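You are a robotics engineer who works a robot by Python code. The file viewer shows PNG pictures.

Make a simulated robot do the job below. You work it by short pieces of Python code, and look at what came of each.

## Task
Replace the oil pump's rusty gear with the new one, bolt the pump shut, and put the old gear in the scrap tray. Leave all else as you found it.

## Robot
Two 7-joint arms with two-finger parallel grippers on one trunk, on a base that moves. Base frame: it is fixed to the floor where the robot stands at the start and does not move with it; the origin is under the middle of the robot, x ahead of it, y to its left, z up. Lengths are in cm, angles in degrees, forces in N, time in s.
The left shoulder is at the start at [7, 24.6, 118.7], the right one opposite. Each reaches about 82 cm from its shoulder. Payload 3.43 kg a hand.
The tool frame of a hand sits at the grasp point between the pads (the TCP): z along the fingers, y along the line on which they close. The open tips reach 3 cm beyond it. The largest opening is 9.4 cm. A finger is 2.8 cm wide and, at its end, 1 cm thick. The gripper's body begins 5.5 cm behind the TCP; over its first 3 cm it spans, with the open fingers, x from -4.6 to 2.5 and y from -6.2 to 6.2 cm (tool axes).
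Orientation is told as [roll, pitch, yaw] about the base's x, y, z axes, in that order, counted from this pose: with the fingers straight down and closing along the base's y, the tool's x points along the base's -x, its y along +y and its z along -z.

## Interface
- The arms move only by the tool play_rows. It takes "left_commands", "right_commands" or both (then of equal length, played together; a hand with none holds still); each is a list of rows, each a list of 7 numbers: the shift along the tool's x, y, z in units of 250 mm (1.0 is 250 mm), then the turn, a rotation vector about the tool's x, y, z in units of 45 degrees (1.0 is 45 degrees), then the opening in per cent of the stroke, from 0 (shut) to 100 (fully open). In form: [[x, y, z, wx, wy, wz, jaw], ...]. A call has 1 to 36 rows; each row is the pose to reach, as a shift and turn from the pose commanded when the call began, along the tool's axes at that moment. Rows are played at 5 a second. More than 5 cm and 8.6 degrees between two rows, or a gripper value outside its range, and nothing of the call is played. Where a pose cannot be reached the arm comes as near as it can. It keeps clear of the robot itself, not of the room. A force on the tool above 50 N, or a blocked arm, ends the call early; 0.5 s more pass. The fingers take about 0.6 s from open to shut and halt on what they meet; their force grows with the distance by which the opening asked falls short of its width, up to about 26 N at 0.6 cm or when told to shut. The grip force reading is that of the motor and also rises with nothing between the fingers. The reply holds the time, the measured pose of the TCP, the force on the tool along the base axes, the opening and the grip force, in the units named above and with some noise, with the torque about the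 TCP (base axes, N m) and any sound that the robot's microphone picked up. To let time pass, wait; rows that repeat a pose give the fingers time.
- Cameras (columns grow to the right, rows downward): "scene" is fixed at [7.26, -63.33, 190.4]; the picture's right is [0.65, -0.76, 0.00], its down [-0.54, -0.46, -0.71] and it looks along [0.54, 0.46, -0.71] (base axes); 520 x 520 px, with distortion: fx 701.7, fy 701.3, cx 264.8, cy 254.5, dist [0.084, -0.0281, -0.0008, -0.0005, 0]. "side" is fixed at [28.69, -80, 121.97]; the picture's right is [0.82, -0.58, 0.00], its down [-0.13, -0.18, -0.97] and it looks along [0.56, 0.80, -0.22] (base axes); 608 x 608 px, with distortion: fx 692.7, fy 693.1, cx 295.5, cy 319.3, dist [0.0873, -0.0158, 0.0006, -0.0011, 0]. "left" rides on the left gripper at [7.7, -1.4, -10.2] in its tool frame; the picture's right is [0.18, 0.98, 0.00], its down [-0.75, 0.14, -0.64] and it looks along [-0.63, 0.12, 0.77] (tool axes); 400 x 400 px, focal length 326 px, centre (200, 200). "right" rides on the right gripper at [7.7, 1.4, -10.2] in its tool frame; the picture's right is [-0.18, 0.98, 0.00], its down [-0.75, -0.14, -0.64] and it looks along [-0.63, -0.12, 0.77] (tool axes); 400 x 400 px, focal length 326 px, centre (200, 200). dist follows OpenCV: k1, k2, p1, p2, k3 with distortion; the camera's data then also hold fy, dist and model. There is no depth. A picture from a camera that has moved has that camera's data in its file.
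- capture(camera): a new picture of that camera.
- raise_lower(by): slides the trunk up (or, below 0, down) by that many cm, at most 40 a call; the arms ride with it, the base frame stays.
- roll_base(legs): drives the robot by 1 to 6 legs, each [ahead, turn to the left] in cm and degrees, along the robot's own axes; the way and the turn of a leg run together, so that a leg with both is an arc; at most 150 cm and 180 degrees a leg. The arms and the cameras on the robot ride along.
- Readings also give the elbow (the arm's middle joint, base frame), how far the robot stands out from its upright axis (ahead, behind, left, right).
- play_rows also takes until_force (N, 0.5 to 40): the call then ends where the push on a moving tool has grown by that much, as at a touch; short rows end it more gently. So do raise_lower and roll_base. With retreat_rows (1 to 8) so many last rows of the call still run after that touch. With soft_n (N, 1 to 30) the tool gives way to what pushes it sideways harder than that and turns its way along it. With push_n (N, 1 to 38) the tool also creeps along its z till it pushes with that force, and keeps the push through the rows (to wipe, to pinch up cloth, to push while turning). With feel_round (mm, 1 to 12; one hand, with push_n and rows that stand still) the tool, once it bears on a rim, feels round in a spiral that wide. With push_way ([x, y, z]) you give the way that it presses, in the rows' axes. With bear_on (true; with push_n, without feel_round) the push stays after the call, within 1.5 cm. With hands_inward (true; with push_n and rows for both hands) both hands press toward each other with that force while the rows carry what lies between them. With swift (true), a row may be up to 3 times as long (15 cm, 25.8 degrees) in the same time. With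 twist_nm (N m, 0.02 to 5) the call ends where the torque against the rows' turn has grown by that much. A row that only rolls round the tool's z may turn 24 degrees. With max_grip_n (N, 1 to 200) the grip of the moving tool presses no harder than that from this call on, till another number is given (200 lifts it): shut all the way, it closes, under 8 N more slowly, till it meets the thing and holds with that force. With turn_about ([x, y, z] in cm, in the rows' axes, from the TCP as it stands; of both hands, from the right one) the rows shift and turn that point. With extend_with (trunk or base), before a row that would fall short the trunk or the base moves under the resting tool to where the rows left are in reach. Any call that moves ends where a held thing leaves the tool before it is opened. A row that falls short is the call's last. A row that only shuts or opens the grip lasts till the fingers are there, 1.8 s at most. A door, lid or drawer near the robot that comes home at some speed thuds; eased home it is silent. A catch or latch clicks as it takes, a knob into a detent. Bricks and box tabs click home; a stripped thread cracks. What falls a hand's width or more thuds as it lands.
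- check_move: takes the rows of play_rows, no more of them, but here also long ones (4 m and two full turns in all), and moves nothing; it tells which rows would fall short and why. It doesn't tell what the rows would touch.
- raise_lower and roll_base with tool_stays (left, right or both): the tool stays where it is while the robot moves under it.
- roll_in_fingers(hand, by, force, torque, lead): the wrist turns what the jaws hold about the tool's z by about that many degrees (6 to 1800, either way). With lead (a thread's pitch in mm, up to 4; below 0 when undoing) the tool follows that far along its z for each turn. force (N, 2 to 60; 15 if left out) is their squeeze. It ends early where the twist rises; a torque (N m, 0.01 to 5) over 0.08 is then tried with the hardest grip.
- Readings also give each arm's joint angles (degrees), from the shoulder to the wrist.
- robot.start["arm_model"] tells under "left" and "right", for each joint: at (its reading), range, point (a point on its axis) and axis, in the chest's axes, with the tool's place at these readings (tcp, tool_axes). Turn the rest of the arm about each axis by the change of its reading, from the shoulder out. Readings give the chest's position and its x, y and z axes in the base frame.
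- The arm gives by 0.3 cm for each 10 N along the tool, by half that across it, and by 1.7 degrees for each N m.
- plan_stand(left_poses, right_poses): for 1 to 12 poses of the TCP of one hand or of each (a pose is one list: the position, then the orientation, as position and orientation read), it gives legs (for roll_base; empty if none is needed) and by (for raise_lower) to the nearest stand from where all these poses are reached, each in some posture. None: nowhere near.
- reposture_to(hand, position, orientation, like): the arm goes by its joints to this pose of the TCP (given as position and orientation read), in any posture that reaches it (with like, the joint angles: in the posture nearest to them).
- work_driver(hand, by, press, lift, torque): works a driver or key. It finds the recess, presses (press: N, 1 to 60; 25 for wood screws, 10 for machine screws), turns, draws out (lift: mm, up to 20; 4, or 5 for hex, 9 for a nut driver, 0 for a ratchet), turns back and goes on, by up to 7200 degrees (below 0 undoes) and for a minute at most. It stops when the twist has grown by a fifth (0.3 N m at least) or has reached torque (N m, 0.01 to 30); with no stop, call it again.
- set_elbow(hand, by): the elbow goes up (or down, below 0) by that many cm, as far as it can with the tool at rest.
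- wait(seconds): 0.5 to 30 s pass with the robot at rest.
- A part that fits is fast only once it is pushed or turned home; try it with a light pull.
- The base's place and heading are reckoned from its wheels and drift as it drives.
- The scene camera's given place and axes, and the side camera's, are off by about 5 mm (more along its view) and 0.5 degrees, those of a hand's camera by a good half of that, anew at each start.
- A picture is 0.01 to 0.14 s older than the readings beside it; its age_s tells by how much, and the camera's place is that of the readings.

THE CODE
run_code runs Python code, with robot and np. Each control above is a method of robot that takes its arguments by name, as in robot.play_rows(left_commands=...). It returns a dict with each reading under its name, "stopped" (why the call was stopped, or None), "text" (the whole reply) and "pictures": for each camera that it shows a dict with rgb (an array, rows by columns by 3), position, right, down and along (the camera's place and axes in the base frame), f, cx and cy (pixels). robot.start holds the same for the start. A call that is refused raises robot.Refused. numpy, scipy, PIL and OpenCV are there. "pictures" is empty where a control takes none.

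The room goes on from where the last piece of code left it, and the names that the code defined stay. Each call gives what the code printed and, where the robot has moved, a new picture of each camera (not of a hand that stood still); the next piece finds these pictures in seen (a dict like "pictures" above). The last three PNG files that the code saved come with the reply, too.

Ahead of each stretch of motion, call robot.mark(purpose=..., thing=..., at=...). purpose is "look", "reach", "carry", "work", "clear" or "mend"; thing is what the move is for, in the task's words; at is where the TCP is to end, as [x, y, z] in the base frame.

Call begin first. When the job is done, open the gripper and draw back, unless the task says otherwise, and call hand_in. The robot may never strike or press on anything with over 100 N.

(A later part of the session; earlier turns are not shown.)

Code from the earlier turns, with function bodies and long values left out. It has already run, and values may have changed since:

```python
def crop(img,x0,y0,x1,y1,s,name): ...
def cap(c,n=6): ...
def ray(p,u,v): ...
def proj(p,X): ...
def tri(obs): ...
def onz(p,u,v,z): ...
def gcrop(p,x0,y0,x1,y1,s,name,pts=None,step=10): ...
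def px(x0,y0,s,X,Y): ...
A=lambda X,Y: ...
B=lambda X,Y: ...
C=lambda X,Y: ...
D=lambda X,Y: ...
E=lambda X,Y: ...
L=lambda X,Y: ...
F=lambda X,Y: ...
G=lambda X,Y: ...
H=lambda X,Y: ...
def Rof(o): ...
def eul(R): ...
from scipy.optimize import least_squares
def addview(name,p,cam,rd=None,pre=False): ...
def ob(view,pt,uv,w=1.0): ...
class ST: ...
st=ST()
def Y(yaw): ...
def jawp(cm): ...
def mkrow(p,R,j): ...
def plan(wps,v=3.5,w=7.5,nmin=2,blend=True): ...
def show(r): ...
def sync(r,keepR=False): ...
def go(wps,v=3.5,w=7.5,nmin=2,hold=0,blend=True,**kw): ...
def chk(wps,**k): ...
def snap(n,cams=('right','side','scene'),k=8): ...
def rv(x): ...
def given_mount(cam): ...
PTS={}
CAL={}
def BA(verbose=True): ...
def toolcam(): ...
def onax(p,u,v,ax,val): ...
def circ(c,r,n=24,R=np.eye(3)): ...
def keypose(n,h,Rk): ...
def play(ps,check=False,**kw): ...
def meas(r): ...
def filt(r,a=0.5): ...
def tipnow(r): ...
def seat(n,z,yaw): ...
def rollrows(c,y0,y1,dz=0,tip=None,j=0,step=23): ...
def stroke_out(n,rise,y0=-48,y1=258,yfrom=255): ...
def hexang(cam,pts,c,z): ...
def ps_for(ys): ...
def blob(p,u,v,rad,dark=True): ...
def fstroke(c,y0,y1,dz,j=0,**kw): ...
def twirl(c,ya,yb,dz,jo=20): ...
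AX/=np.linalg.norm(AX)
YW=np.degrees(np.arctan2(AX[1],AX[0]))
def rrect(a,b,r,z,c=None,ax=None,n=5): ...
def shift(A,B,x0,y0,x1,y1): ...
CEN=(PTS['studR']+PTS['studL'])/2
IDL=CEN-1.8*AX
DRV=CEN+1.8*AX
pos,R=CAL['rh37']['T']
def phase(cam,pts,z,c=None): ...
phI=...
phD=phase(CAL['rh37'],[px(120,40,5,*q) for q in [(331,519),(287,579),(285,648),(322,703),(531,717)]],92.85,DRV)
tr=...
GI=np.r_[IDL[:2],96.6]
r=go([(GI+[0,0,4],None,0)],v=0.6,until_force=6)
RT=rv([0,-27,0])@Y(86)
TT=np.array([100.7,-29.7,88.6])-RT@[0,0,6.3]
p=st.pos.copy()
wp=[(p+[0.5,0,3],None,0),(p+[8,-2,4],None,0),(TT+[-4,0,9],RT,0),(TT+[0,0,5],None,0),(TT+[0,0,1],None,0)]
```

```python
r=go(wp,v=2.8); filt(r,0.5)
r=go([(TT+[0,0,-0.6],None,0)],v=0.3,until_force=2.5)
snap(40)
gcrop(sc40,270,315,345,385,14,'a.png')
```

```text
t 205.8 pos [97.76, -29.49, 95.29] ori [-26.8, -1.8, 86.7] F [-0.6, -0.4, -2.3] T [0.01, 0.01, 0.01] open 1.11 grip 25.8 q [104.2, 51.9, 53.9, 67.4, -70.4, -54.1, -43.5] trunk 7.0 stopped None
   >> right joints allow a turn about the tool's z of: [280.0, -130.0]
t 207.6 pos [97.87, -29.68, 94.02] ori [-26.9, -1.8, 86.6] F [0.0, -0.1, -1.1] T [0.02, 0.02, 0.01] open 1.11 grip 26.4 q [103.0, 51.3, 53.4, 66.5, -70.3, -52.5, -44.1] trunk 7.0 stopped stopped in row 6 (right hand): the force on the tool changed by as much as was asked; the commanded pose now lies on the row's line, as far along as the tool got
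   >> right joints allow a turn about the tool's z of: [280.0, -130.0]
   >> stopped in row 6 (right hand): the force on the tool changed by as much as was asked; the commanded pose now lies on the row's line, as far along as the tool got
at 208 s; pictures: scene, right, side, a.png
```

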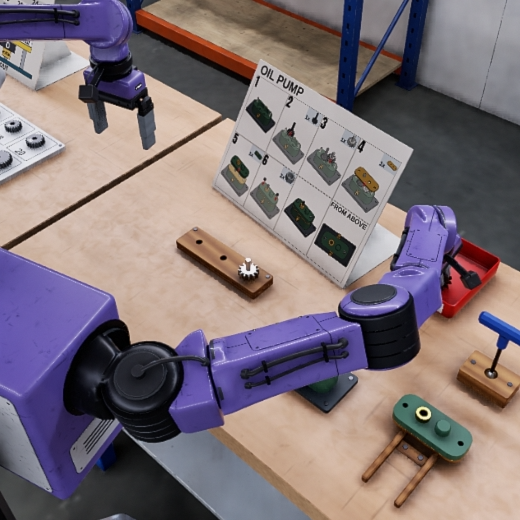

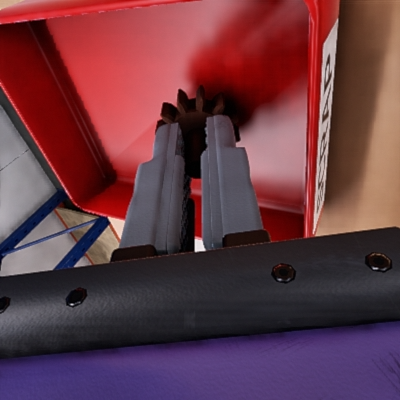

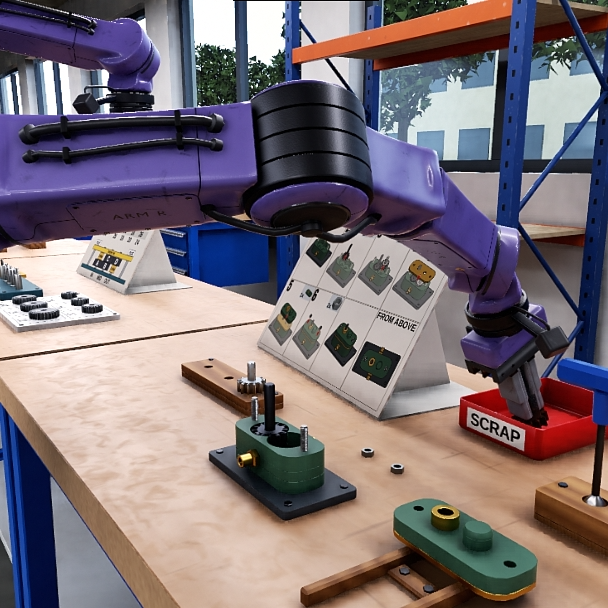

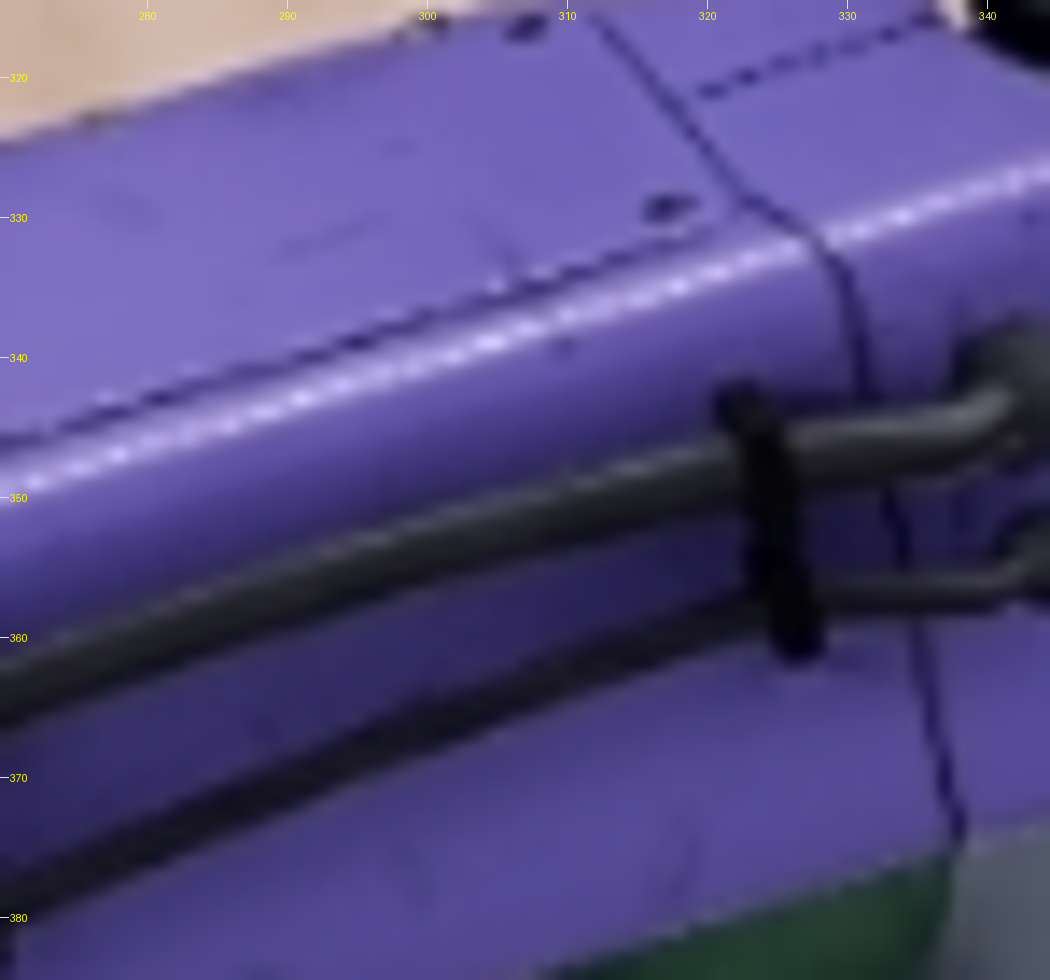

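```python
robot.mark(purpose='clear',thing='rusty gear',at=list(st.pos+RT@[0,0,-7]))
r=go([(st.pos,None,28)],nmin=1)
GN=np.r_[PTS['newtop'][:2],95.05]
p=st.pos.copy()
robot.mark(purpose='reach',thing='new gear',at=list(GN))
r=go([(p+RT@[0,0,-8],None,28),([81,-24,104.5],Y(YW),32),(GN+[0,-4,8],None,36),(GN+[0,0,3.6],None,36)],v=3.2)
snap(41)
gcrop(rh41,120,40,280,240,5,'a.png'); gcrop(sd41,215,320,325,460,7,'b.png'); gcrop(sc41,390,220,510,330,7,'c.png')
```

```text
t 208.2 pos [97.7, -29.64, 94.02] ori [-27.0, -1.8, 86.6] F [0.1, 0.5, -0.4] T [-0.03, 0.03, -0.01] open 2.59 grip 0.2 q [103.0, 51.4, 53.4, 66.6, -70.4, -52.5, -44.2] trunk 7.0 stopped None
   >> right_mean force: [-0.21, 0.05, -0.68]
   >> right joints allow a turn about the tool's z of: [280.0, -130.0]
t 212.1 pos [77.53, 0.15, 98.79] ori [-0.1, 0.1, 87.3] F [1.1, 0.4, -0.4] T [-0.02, 0.0, 0.01] open 3.19 grip 0.0 q [115.8, 26.4, 54.5, 91.5, -43.0, -80.3, 0.5] trunk 7.0 stopped None
   >> right joints allow a turn about the tool's z of: [220.0, -190.0]
at 212 s; pictures: scene, right, side, a.png, b.png, c.png
```

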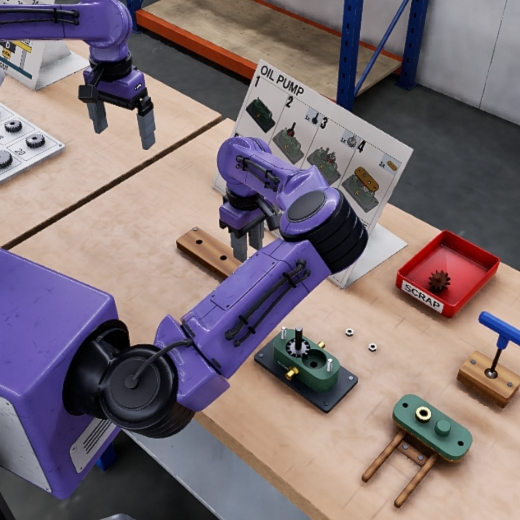

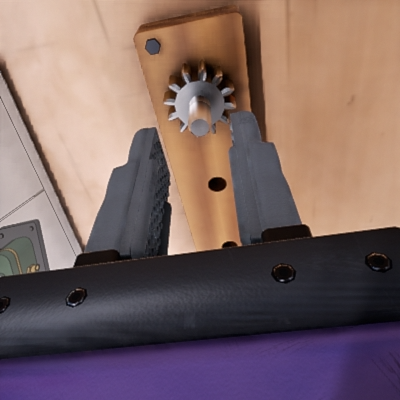

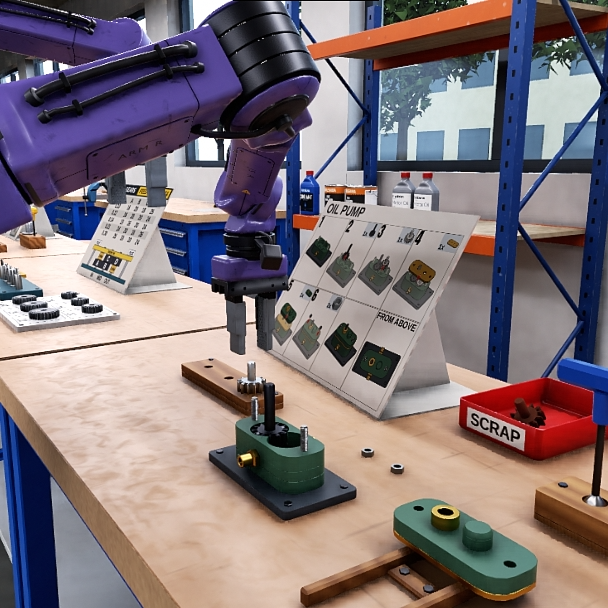

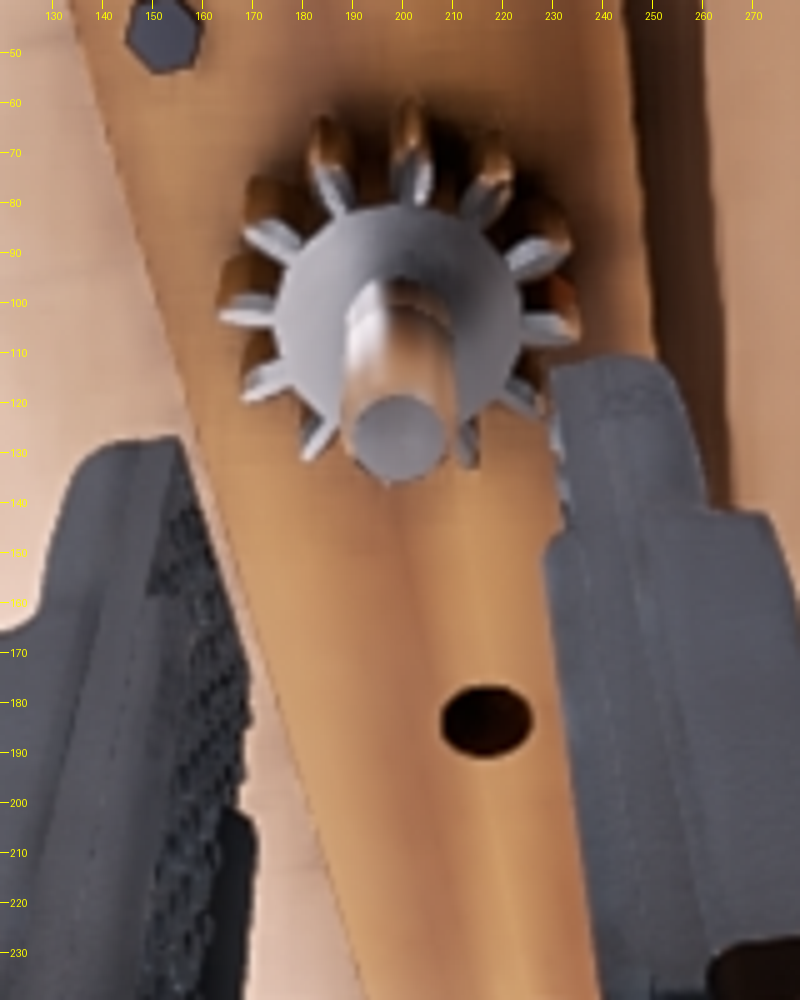

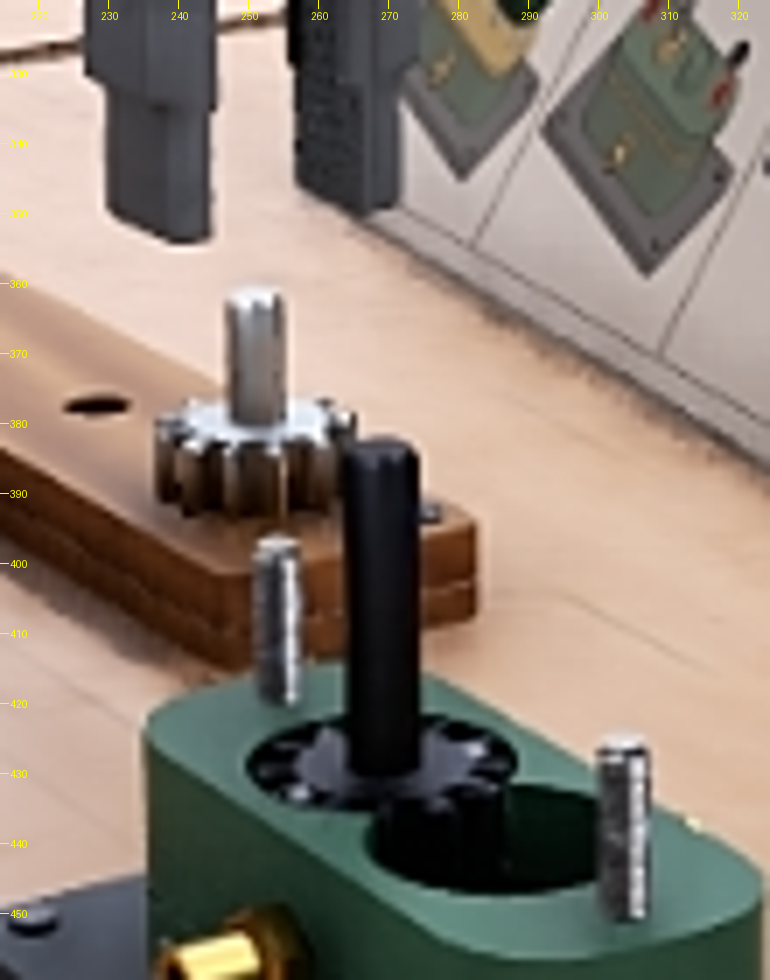

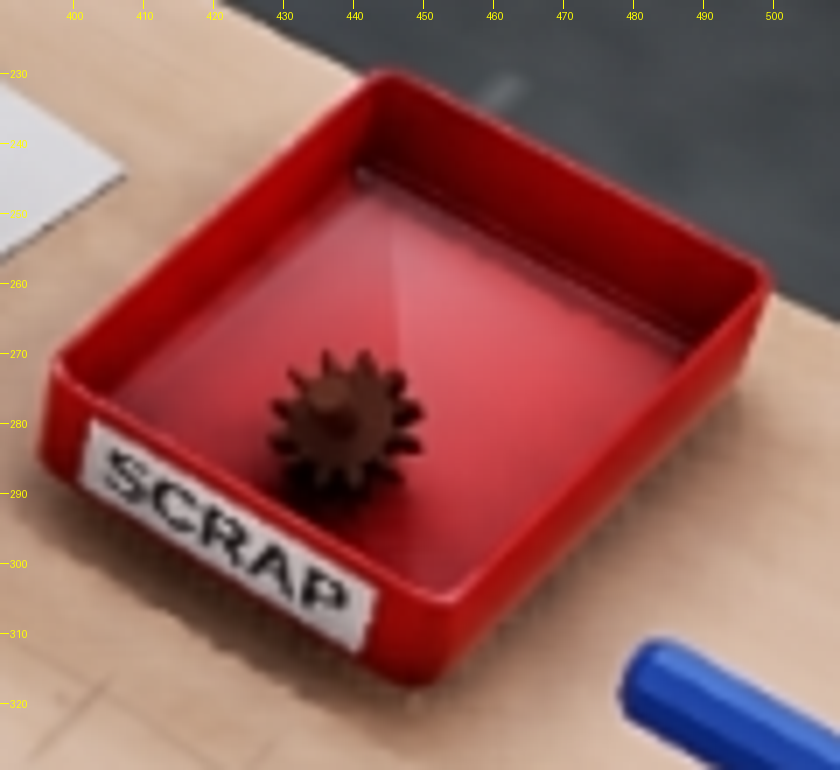

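```python
for k,q in dict(newtop=(399,437),hole1=(487,721),blkscrew2=(163,35)).items(): ob('rh41',k,px(120,40,5,*q),0.8)
BA(False); print({k:PTS[k].round(2) for k in ['newtop','hole1']})
pos,R=CAL['rh41']['T'];print(pos,eul(R))
phN=phase(CAL['rh41'],[px(120,40,5,*q) for q in [(417,152),(506,186),(566,243),(574,330),(541,415),(471,467),(305,459),(244,399),(220,317),(246,226),(318,170)]],PTS['newtop'][2]-2.65); print(phN)
st.pos=pos.copy(); st.R=R.copy()
GN=PTS['newtop']+[0,0,1.0]
r=go([(GN+[0,0,1.5],Y(YW),28),(GN,Y(YW),26)],v=1.4); filt(r,0.6)
r=go([(GN,Y(YW),0)],nmin=1,hold=2); GNr=meas(r)
snap(42,('right','side'))
robot.mark(purpose='carry',thing='new gear',at=list(GI))
r=go([(GN+[0,0,2],None,0)],v=0.6,until_force=6)
snap(43)
gcrop(rh43,140,70,260,190,7,'a.png'); gcrop(rh39,140,70,260,190,7,'b.png'); gcrop(sc41,270,315,345,385,14,'c.png')
```

```text
{'newtop': array([77.35,  0.11, 94.01]), 'hole1': array([77.63,  7.08, 89.82])}
[77.4485983   0.15881397 98.79459446] [-3.42049929e-02  2.11597469e-02  8.73017598e+01]
circle [77.35  0.12  2.02]
[11.  10.9 14.7 16.  13.9 12.9 12.4 12.5 13.  11.5 12.4]
12.832459215598744
t 213.5 pos [77.04, 0.11, 95.08] ori [-0.1, -0.1, 87.8] F [0.6, -0.2, 0.3] T [0.01, -0.01, 0.0] open 2.47 grip 0.0 q [112.5, 25.5, 52.5, 91.6, -47.2, -75.3, -0.7] trunk 7.0 stopped None
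   >> right joints allow a turn about the tool's z of: [220.0, -190.0]
t 214.3 pos [77.36, 0.02, 95.05] ori [0.0, -0.1, 87.8] F [0.5, 0.5, 0.4] T [0.05, 0.07, 0.0] open 1.13 grip 26.3 q [112.3, 25.5, 52.6, 91.0, -46.9, -75.4, -1.1] trunk 7.0 stopped None
   >> right_mean force: [-0.26, 0.07, -0.22]
   >> right joints allow a turn about the tool's z of: [220.0, -190.0]
t 215.8 pos [77.65, 0.01, 97.02] ori [-0.1, -0.1, 87.8] F [-0.4, -0.2, -1.8] T [0.01, 0.01, 0.0] open 1.13 grip 26.1 q [114.0, 26.2, 53.9, 91.3, -45.2, -78.2, -0.4] trunk 7.0 stopped None
   >> right joints allow a turn about the tool's z of: [220.0, -190.0]
at 216 s; pictures: scene, right, side, a.png, b.png, c.png
```

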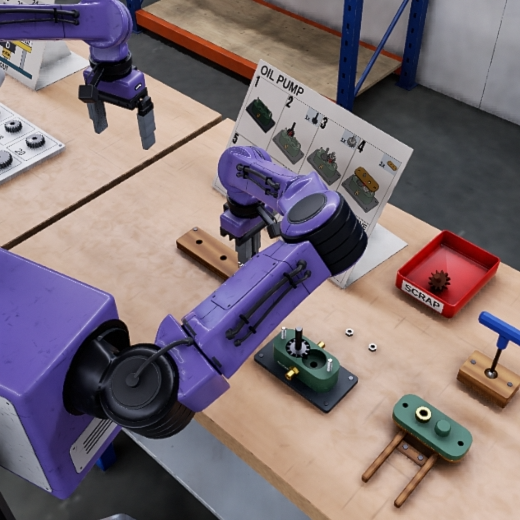

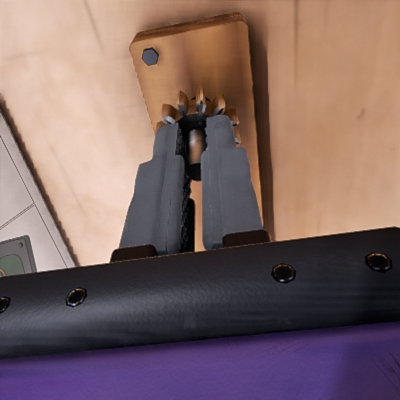

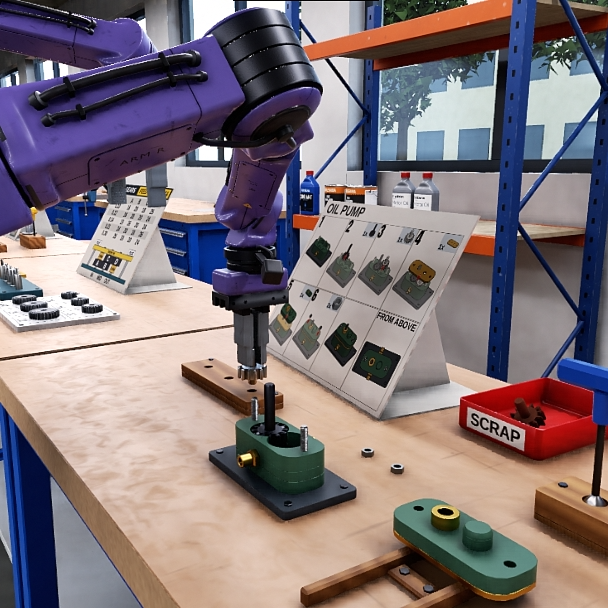

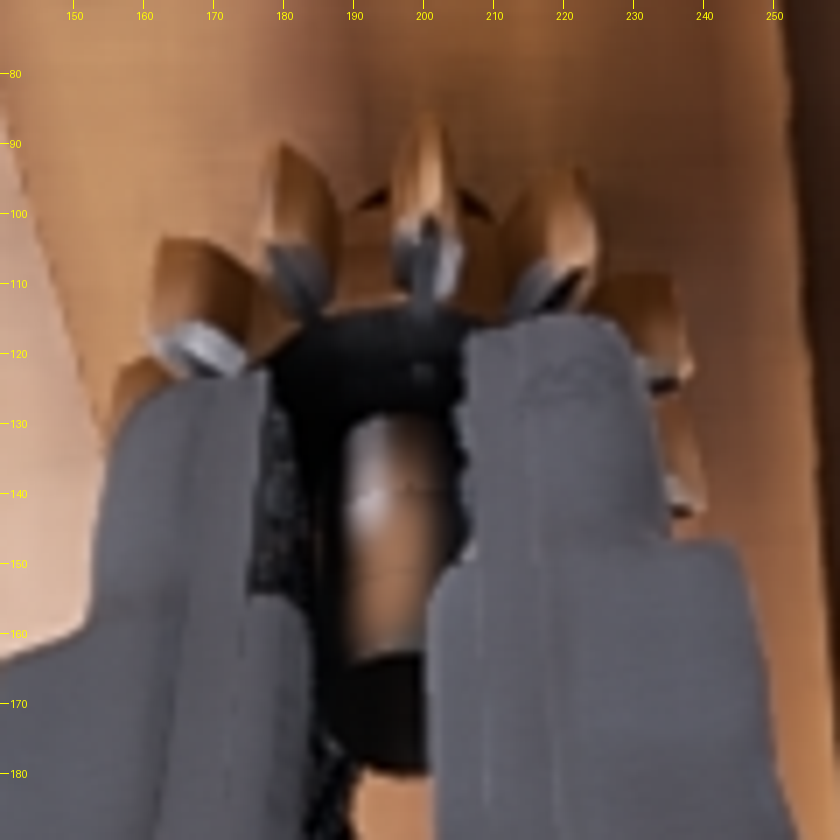

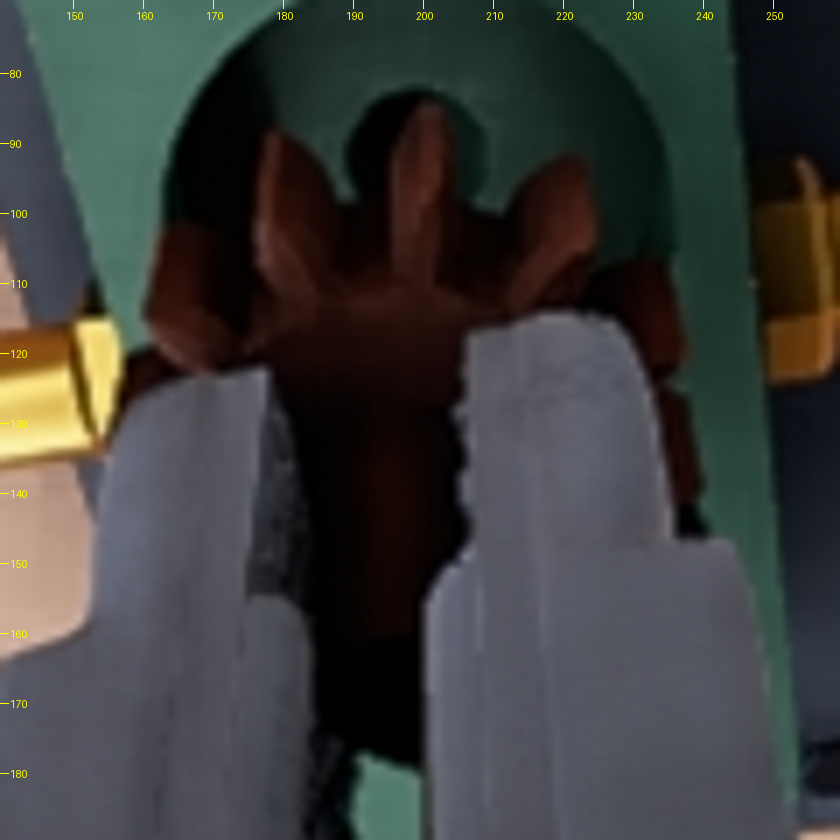

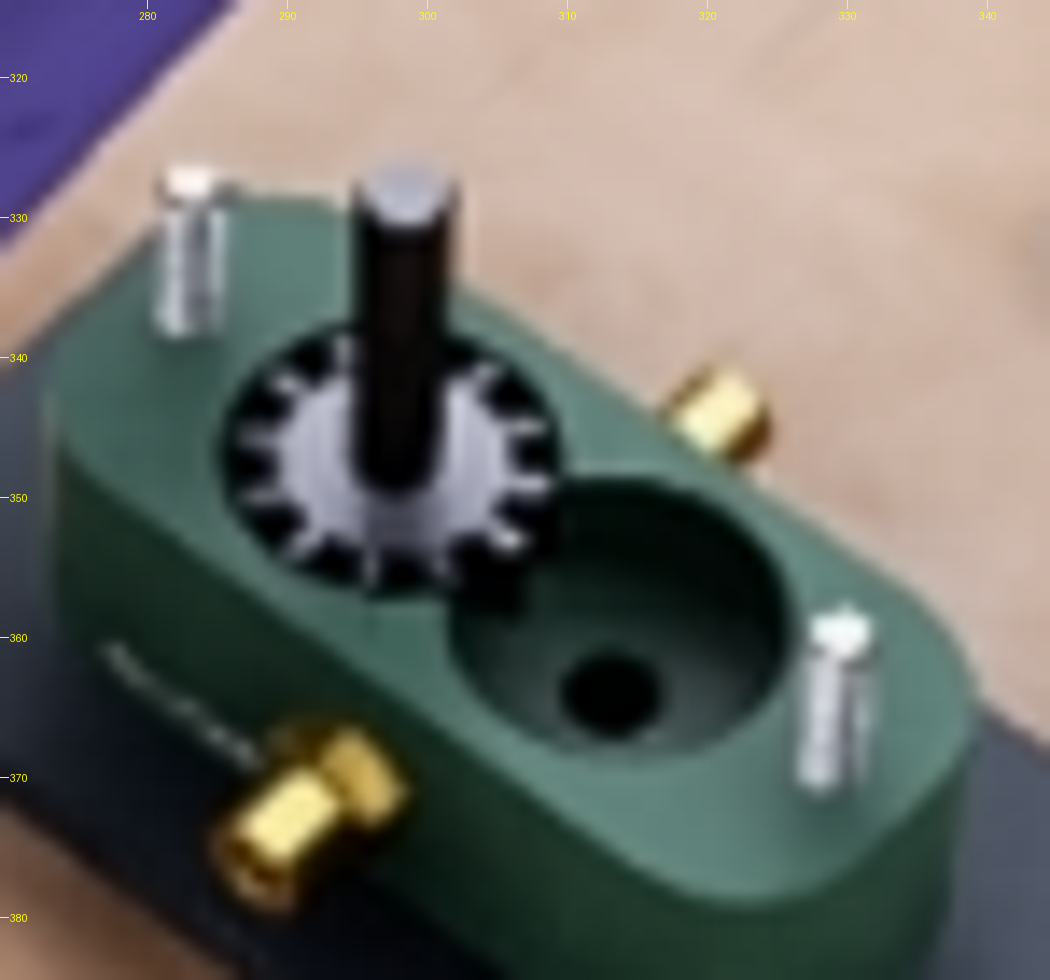

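```python
filt(st.r,0.6)
GI=np.array([67.33,-23.38,96.55]); p=st.pos.copy()
r=go([(p+[0,-0.5,4],None,0),([74,-19,104],Y(87.5),0),(GI+[1,0,7.3],None,0),(GI+[0,0,5],None,0),(GI+[0,0,2.6],None,0)],v=2.8)
snap(44)
gcrop(rh44,120,20,280,220,5,'a.png'); gcrop(sd44,225,365,335,465,9,'b.png')
```

```text
t 219.1 pos [67.24, -23.42, 99.15] ori [0.1, 0.0, 87.2] F [0.1, 0.3, -1.4] T [0.0, 0.02, 0.02] open 1.13 grip 26.1 q [141.2, 84.1, 35.8, 129.2, -56.6, -102.2, -0.9] trunk 7.0 stopped None
   >> right joints allow a turn about the tool's z of: [280.0, -170.0]
at 219 s; pictures: scene, right, side, a.png, b.png
```

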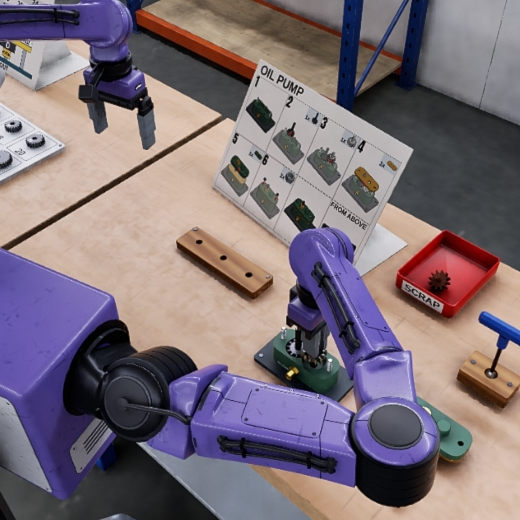

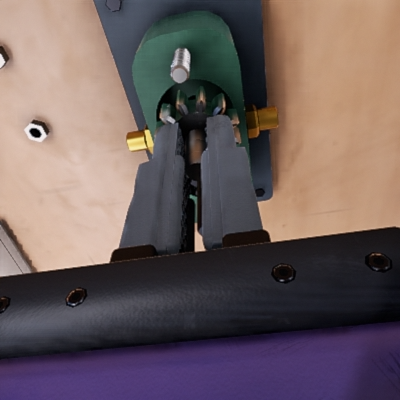

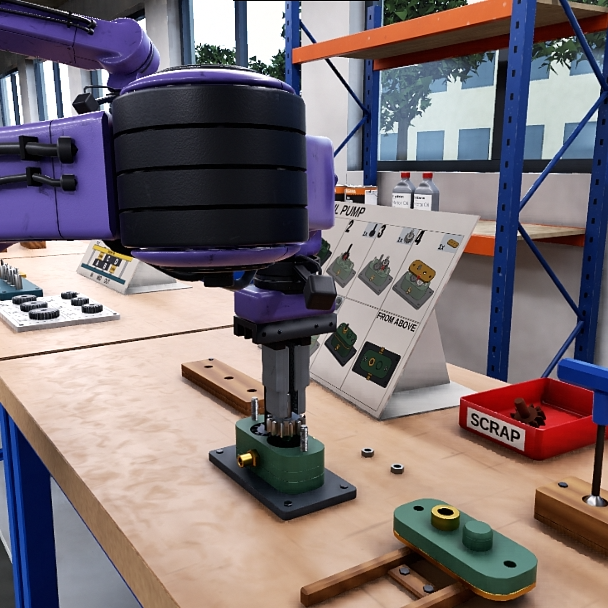

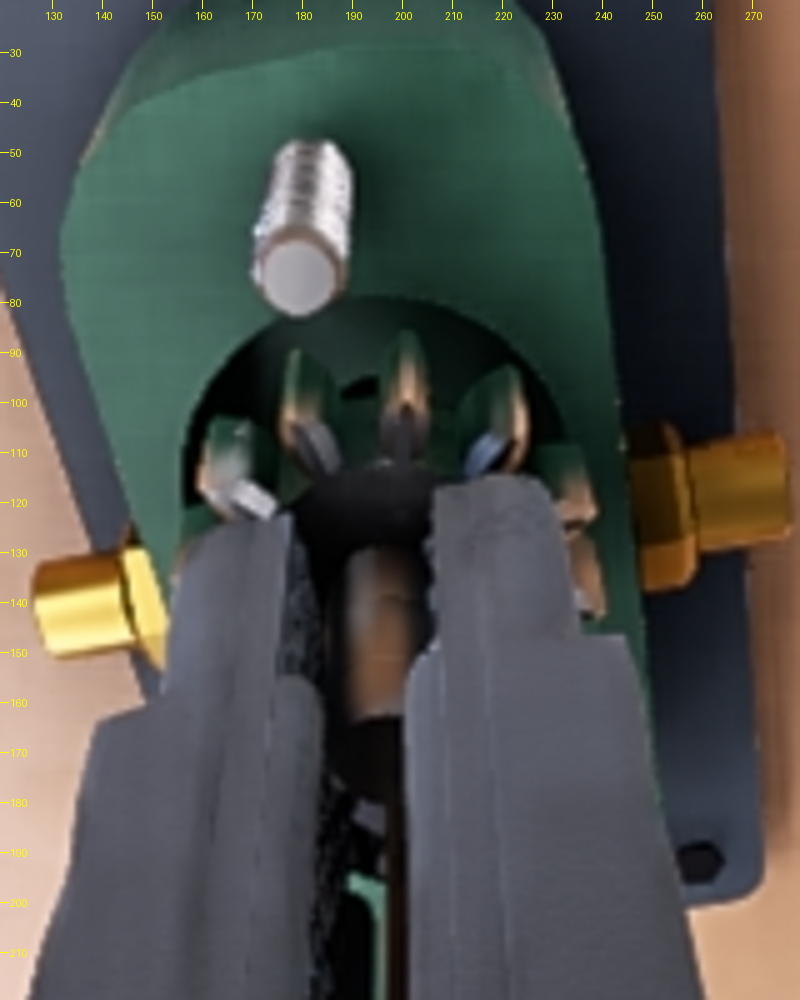

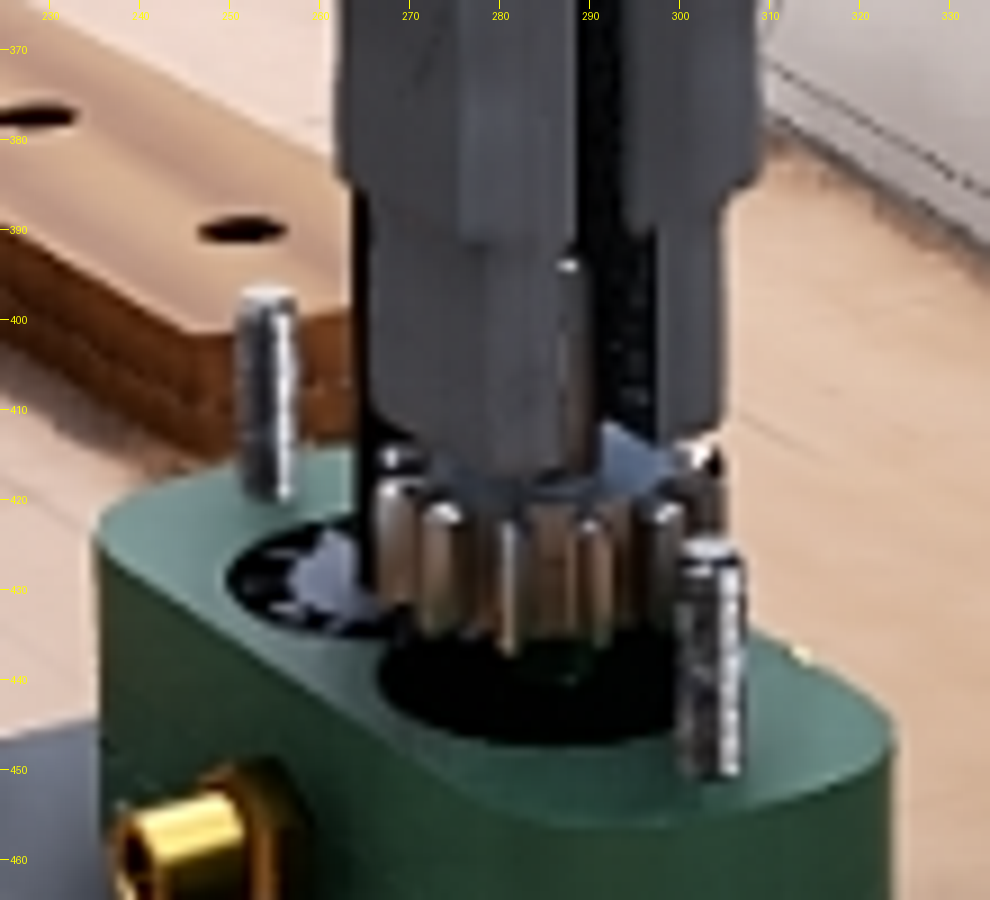

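```python
ob('rh44','studR',px(120,20,5,299,276)); ob('rh44','scr_nl',px(120,20,5,700,864),0.7)
BA(False)
pos,R=CAL['rh44']['T'];print(pos,eul(R))
st.pos=pos.copy(); st.R=R.copy()
r=go([(GI+[0,0,1.9],Y(87.5),0),(GI+[0,0,-0.15],None,0)],v=0.35,until_force=4)
snap(45)
gcrop(rh45,120,20,280,220,5,'a.png'); gcrop(sd45,225,365,335,465,9,'b.png')
```

```text
[ 67.16343026 -23.408793    99.09284319] [ 9.44191830e-02 -3.01115068e-02  8.72429209e+01]
t 221.4 pos [67.37, -23.33, 96.46] ori [0.2, 0.0, 87.7] F [-1.8, 1.3, -1.6] T [0.07, 0.05, 0.0] open 1.12 grip 26.3 q [137.7, 82.4, 34.1, 128.3, -61.7, -95.9, -3.8] trunk 7.0 stopped None
   >> right joints allow a turn about the tool's z of: [290.0, -170.0]
at 221 s; pictures: scene, right, side, a.png, b.png
```

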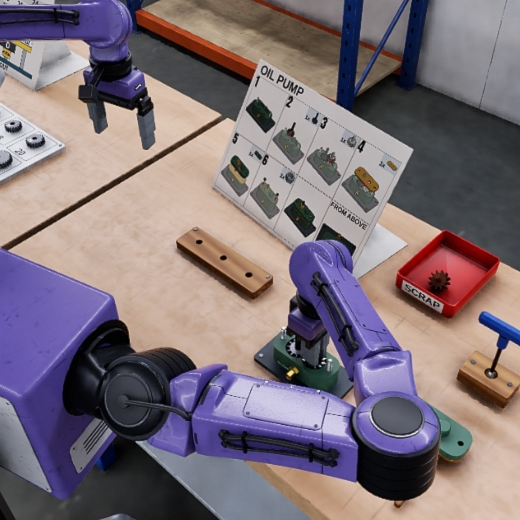

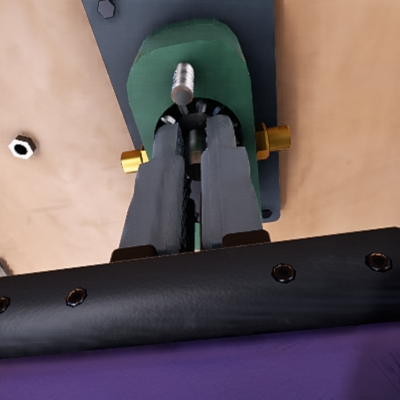

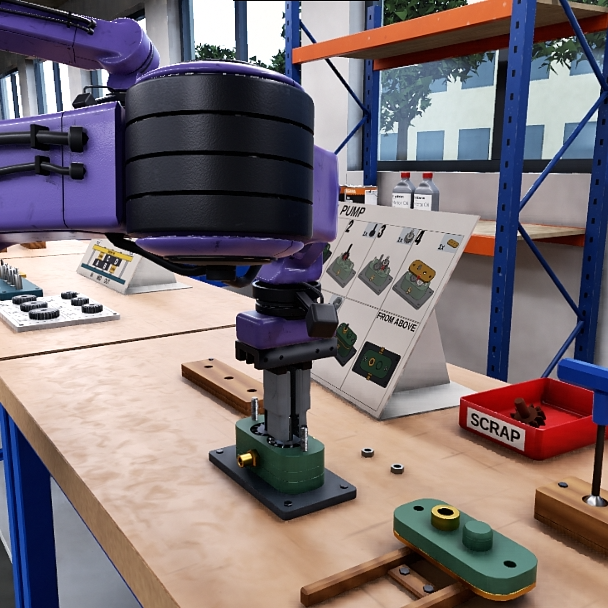

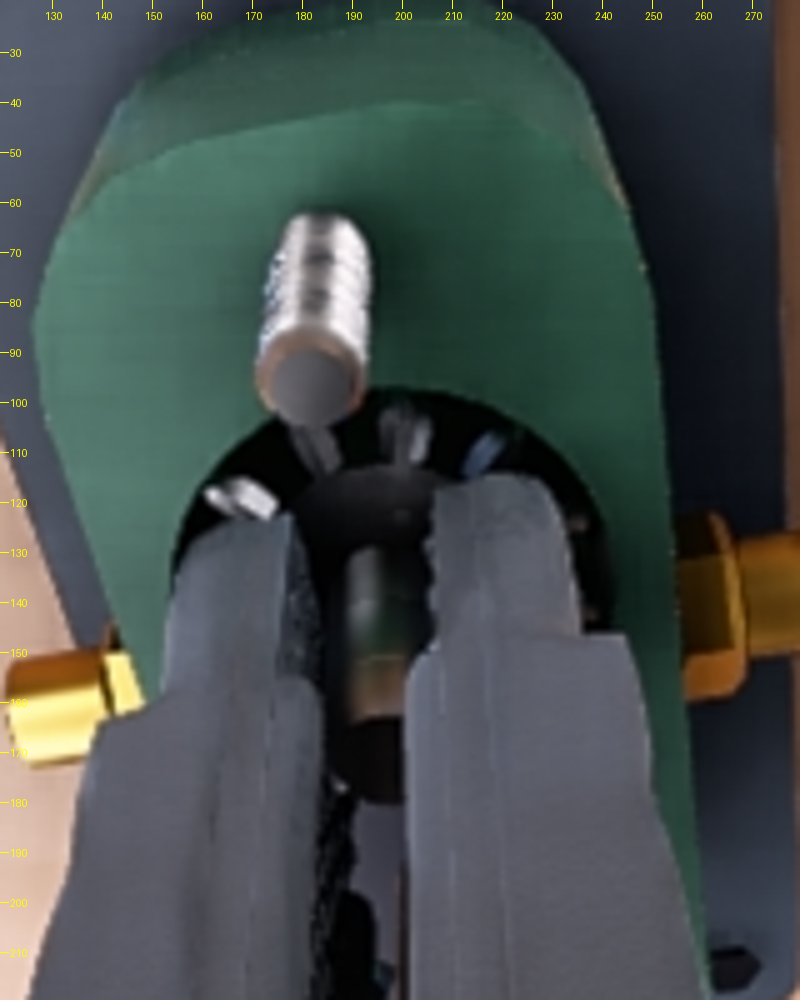

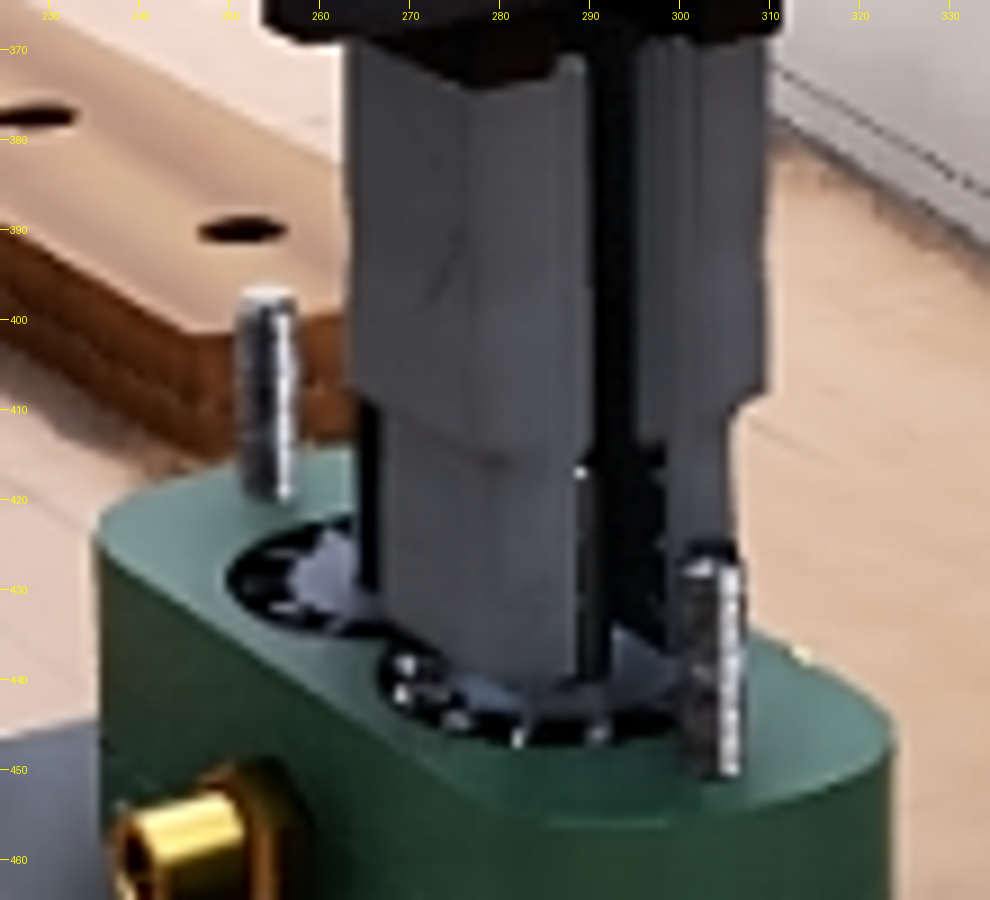

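```python
r=go([(st.pos+[-0.03,0,-0.2],None,0)],v=0.15,until_force=4)
robot.mark(purpose='clear',thing='new gear',at=list(GI+[0,0,3.3]))
r=go([(st.pos,None,28)],nmin=1)
r=go([(GI+[0,0,3.3],None,50)],v=2.0)
snap(46)
gcrop(rh46,120,40,280,240,5,'a.png'); gcrop(sd46,225,365,335,465,9,'b.png')
```

```text
t 222.1 pos [67.36, -23.25, 96.41] ori [0.1, 0.0, 87.7] F [-0.6, -0.6, 1.3] T [0.02, 0.0, 0.0] open 1.12 grip 25.8 q [137.6, 82.4, 34.0, 128.4, -62.0, -95.7, -3.8] trunk 7.0 stopped None
   >> right joints allow a turn about the tool's z of: [290.0, -170.0]
t 222.7 pos [67.37, -23.24, 96.29] ori [0.0, 0.0, 87.8] F [-0.2, 0.7, -0.1] T [-0.01, -0.04, -0.01] open 2.61 grip 0.1 q [137.5, 82.5, 34.0, 128.4, -62.2, -95.5, -3.9] trunk 7.0 stopped None
   >> right_mean force: [-0.26, -0.22, 0.75]
   >> right joints allow a turn about the tool's z of: [290.0, -170.0]
t 223.9 pos [67.44, -23.23, 99.88] ori [0.0, 0.0, 87.8] F [0.7, -0.1, 0.7] T [-0.01, 0.0, -0.03] open 4.71 grip 0.1 q [142.5, 83.4, 35.8, 128.8, -55.0, -102.9, -1.1] trunk 7.0 stopped None
   >> right joints allow a turn about the tool's z of: [280.0, -170.0]
at 224 s; pictures: scene, right, side, a.png, b.png
```

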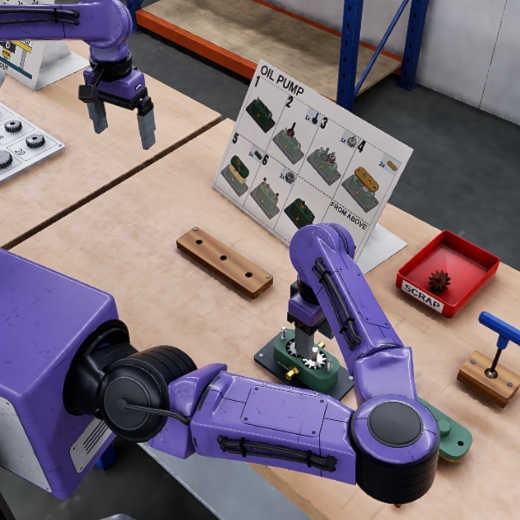

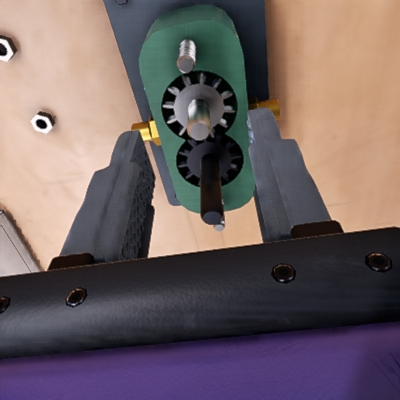

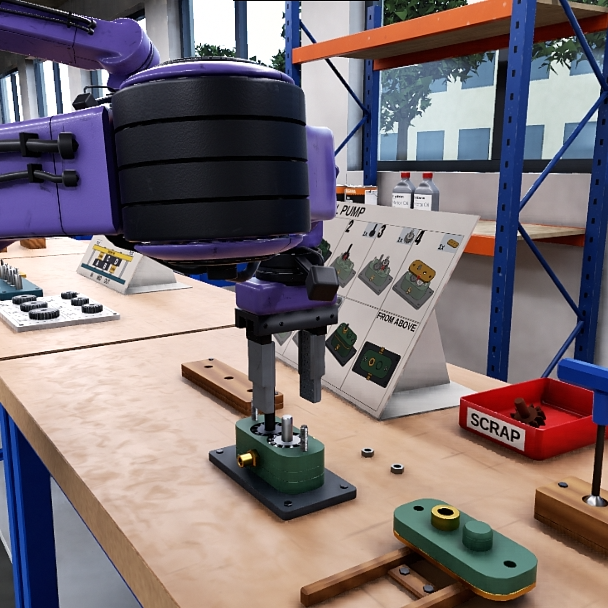

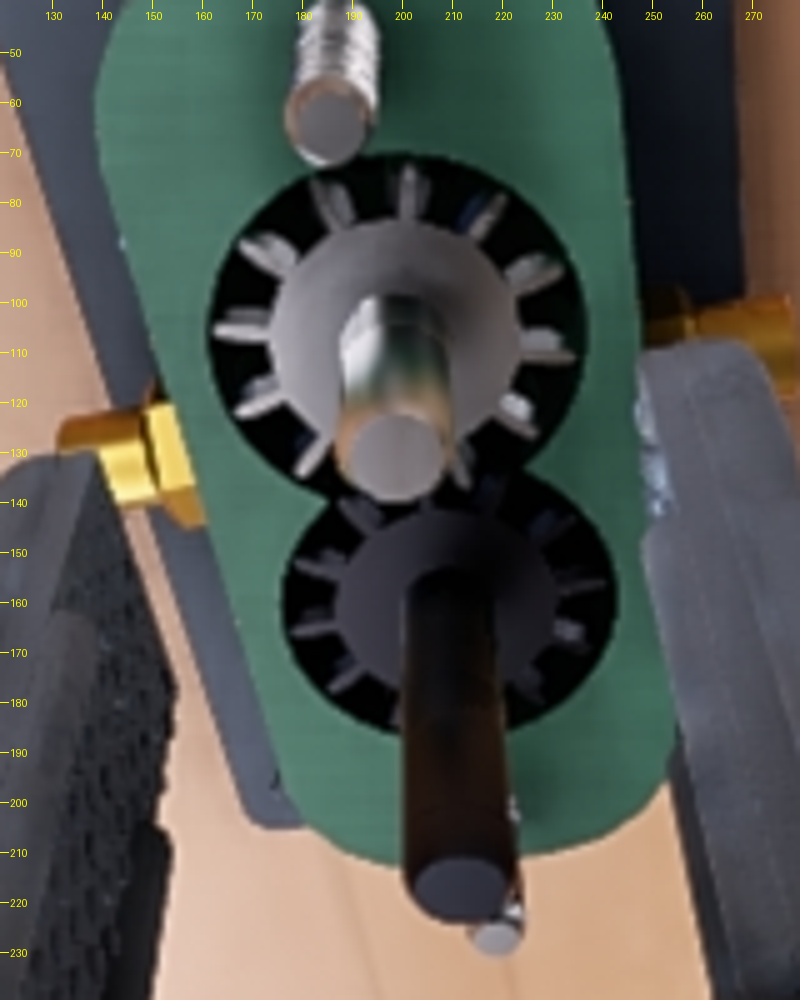

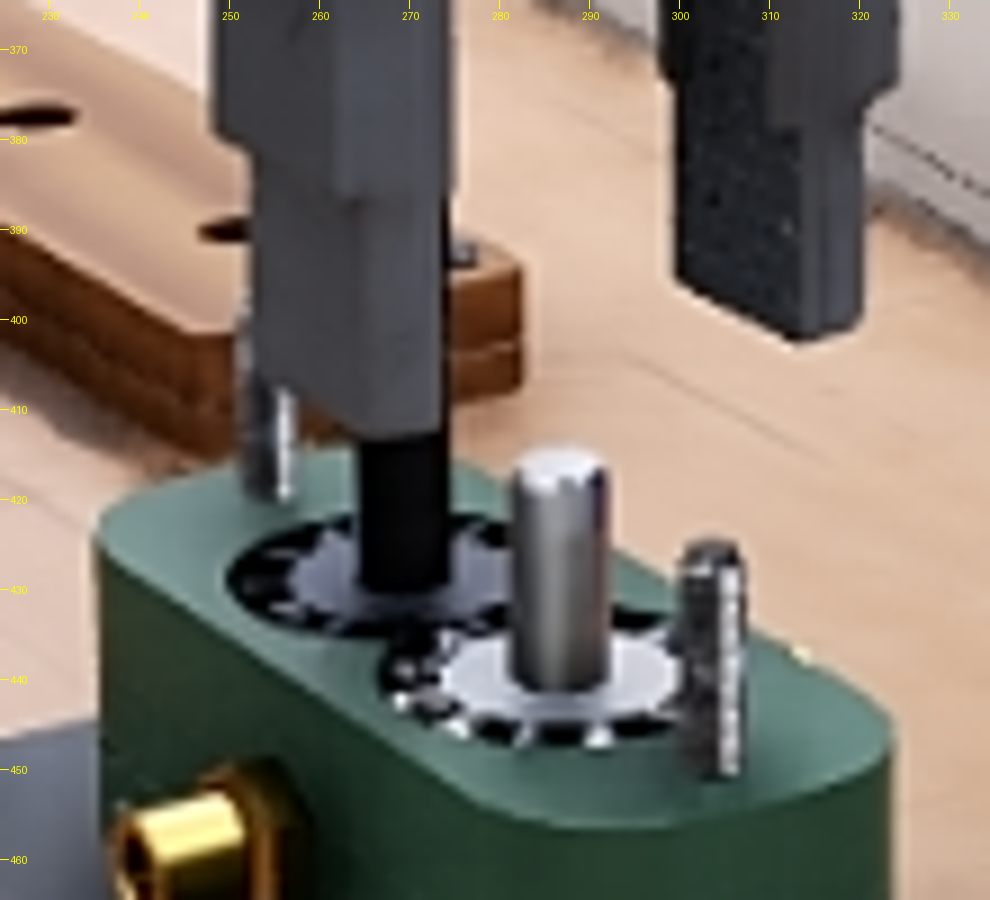

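```python
filt(st.r,0.5)
CG=np.array([70.16,-44.66,92.35]); p=st.pos.copy()
robot.mark(purpose='reach',thing='pump cover with gasket',at=list(CG))
r=go([(p+[0,-2,1.2],None,60),([69.5,-40,100],Y(87.4),76),(CG+[0,0,5.5],None,76),(CG+[0,0,2.3],None,76)],v=2.8); filt(r,0.7)
r=go([(CG,Y(87.4),72)],v=1.2)
snap(47)
gcrop(rh47,60,0,340,260,4,'a.png'); gcrop(sd47,380,480,550,608,6,'b.png')
```

```text
t 226.5 pos [70.13, -44.8, 94.71] ori [0.1, -0.1, 87.2] F [0.7, -0.7, 0.1] T [0.02, 0.02, 0.0] open 7.11 grip 0.1 q [148.4, 114.0, 38.4, 105.9, -65.4, -123.7, -31.9] trunk 7.0 stopped None
   >> right joints allow a turn about the tool's z of: [210.0, -150.0]
t 227.7 pos [70.01, -44.74, 92.5] ori [0.1, -0.1, 87.2] F [0.8, -0.5, 0.2] T [-0.02, -0.01, 0.0] open 6.84 grip 0.1 q [149.0, 115.2, 34.9, 105.3, -69.7, -119.5, -34.6] trunk 7.0 stopped None
   >> right joints allow a turn about the tool's z of: [210.0, -140.0]
at 228 s; pictures: scene, right, side, a.png, b.png
```

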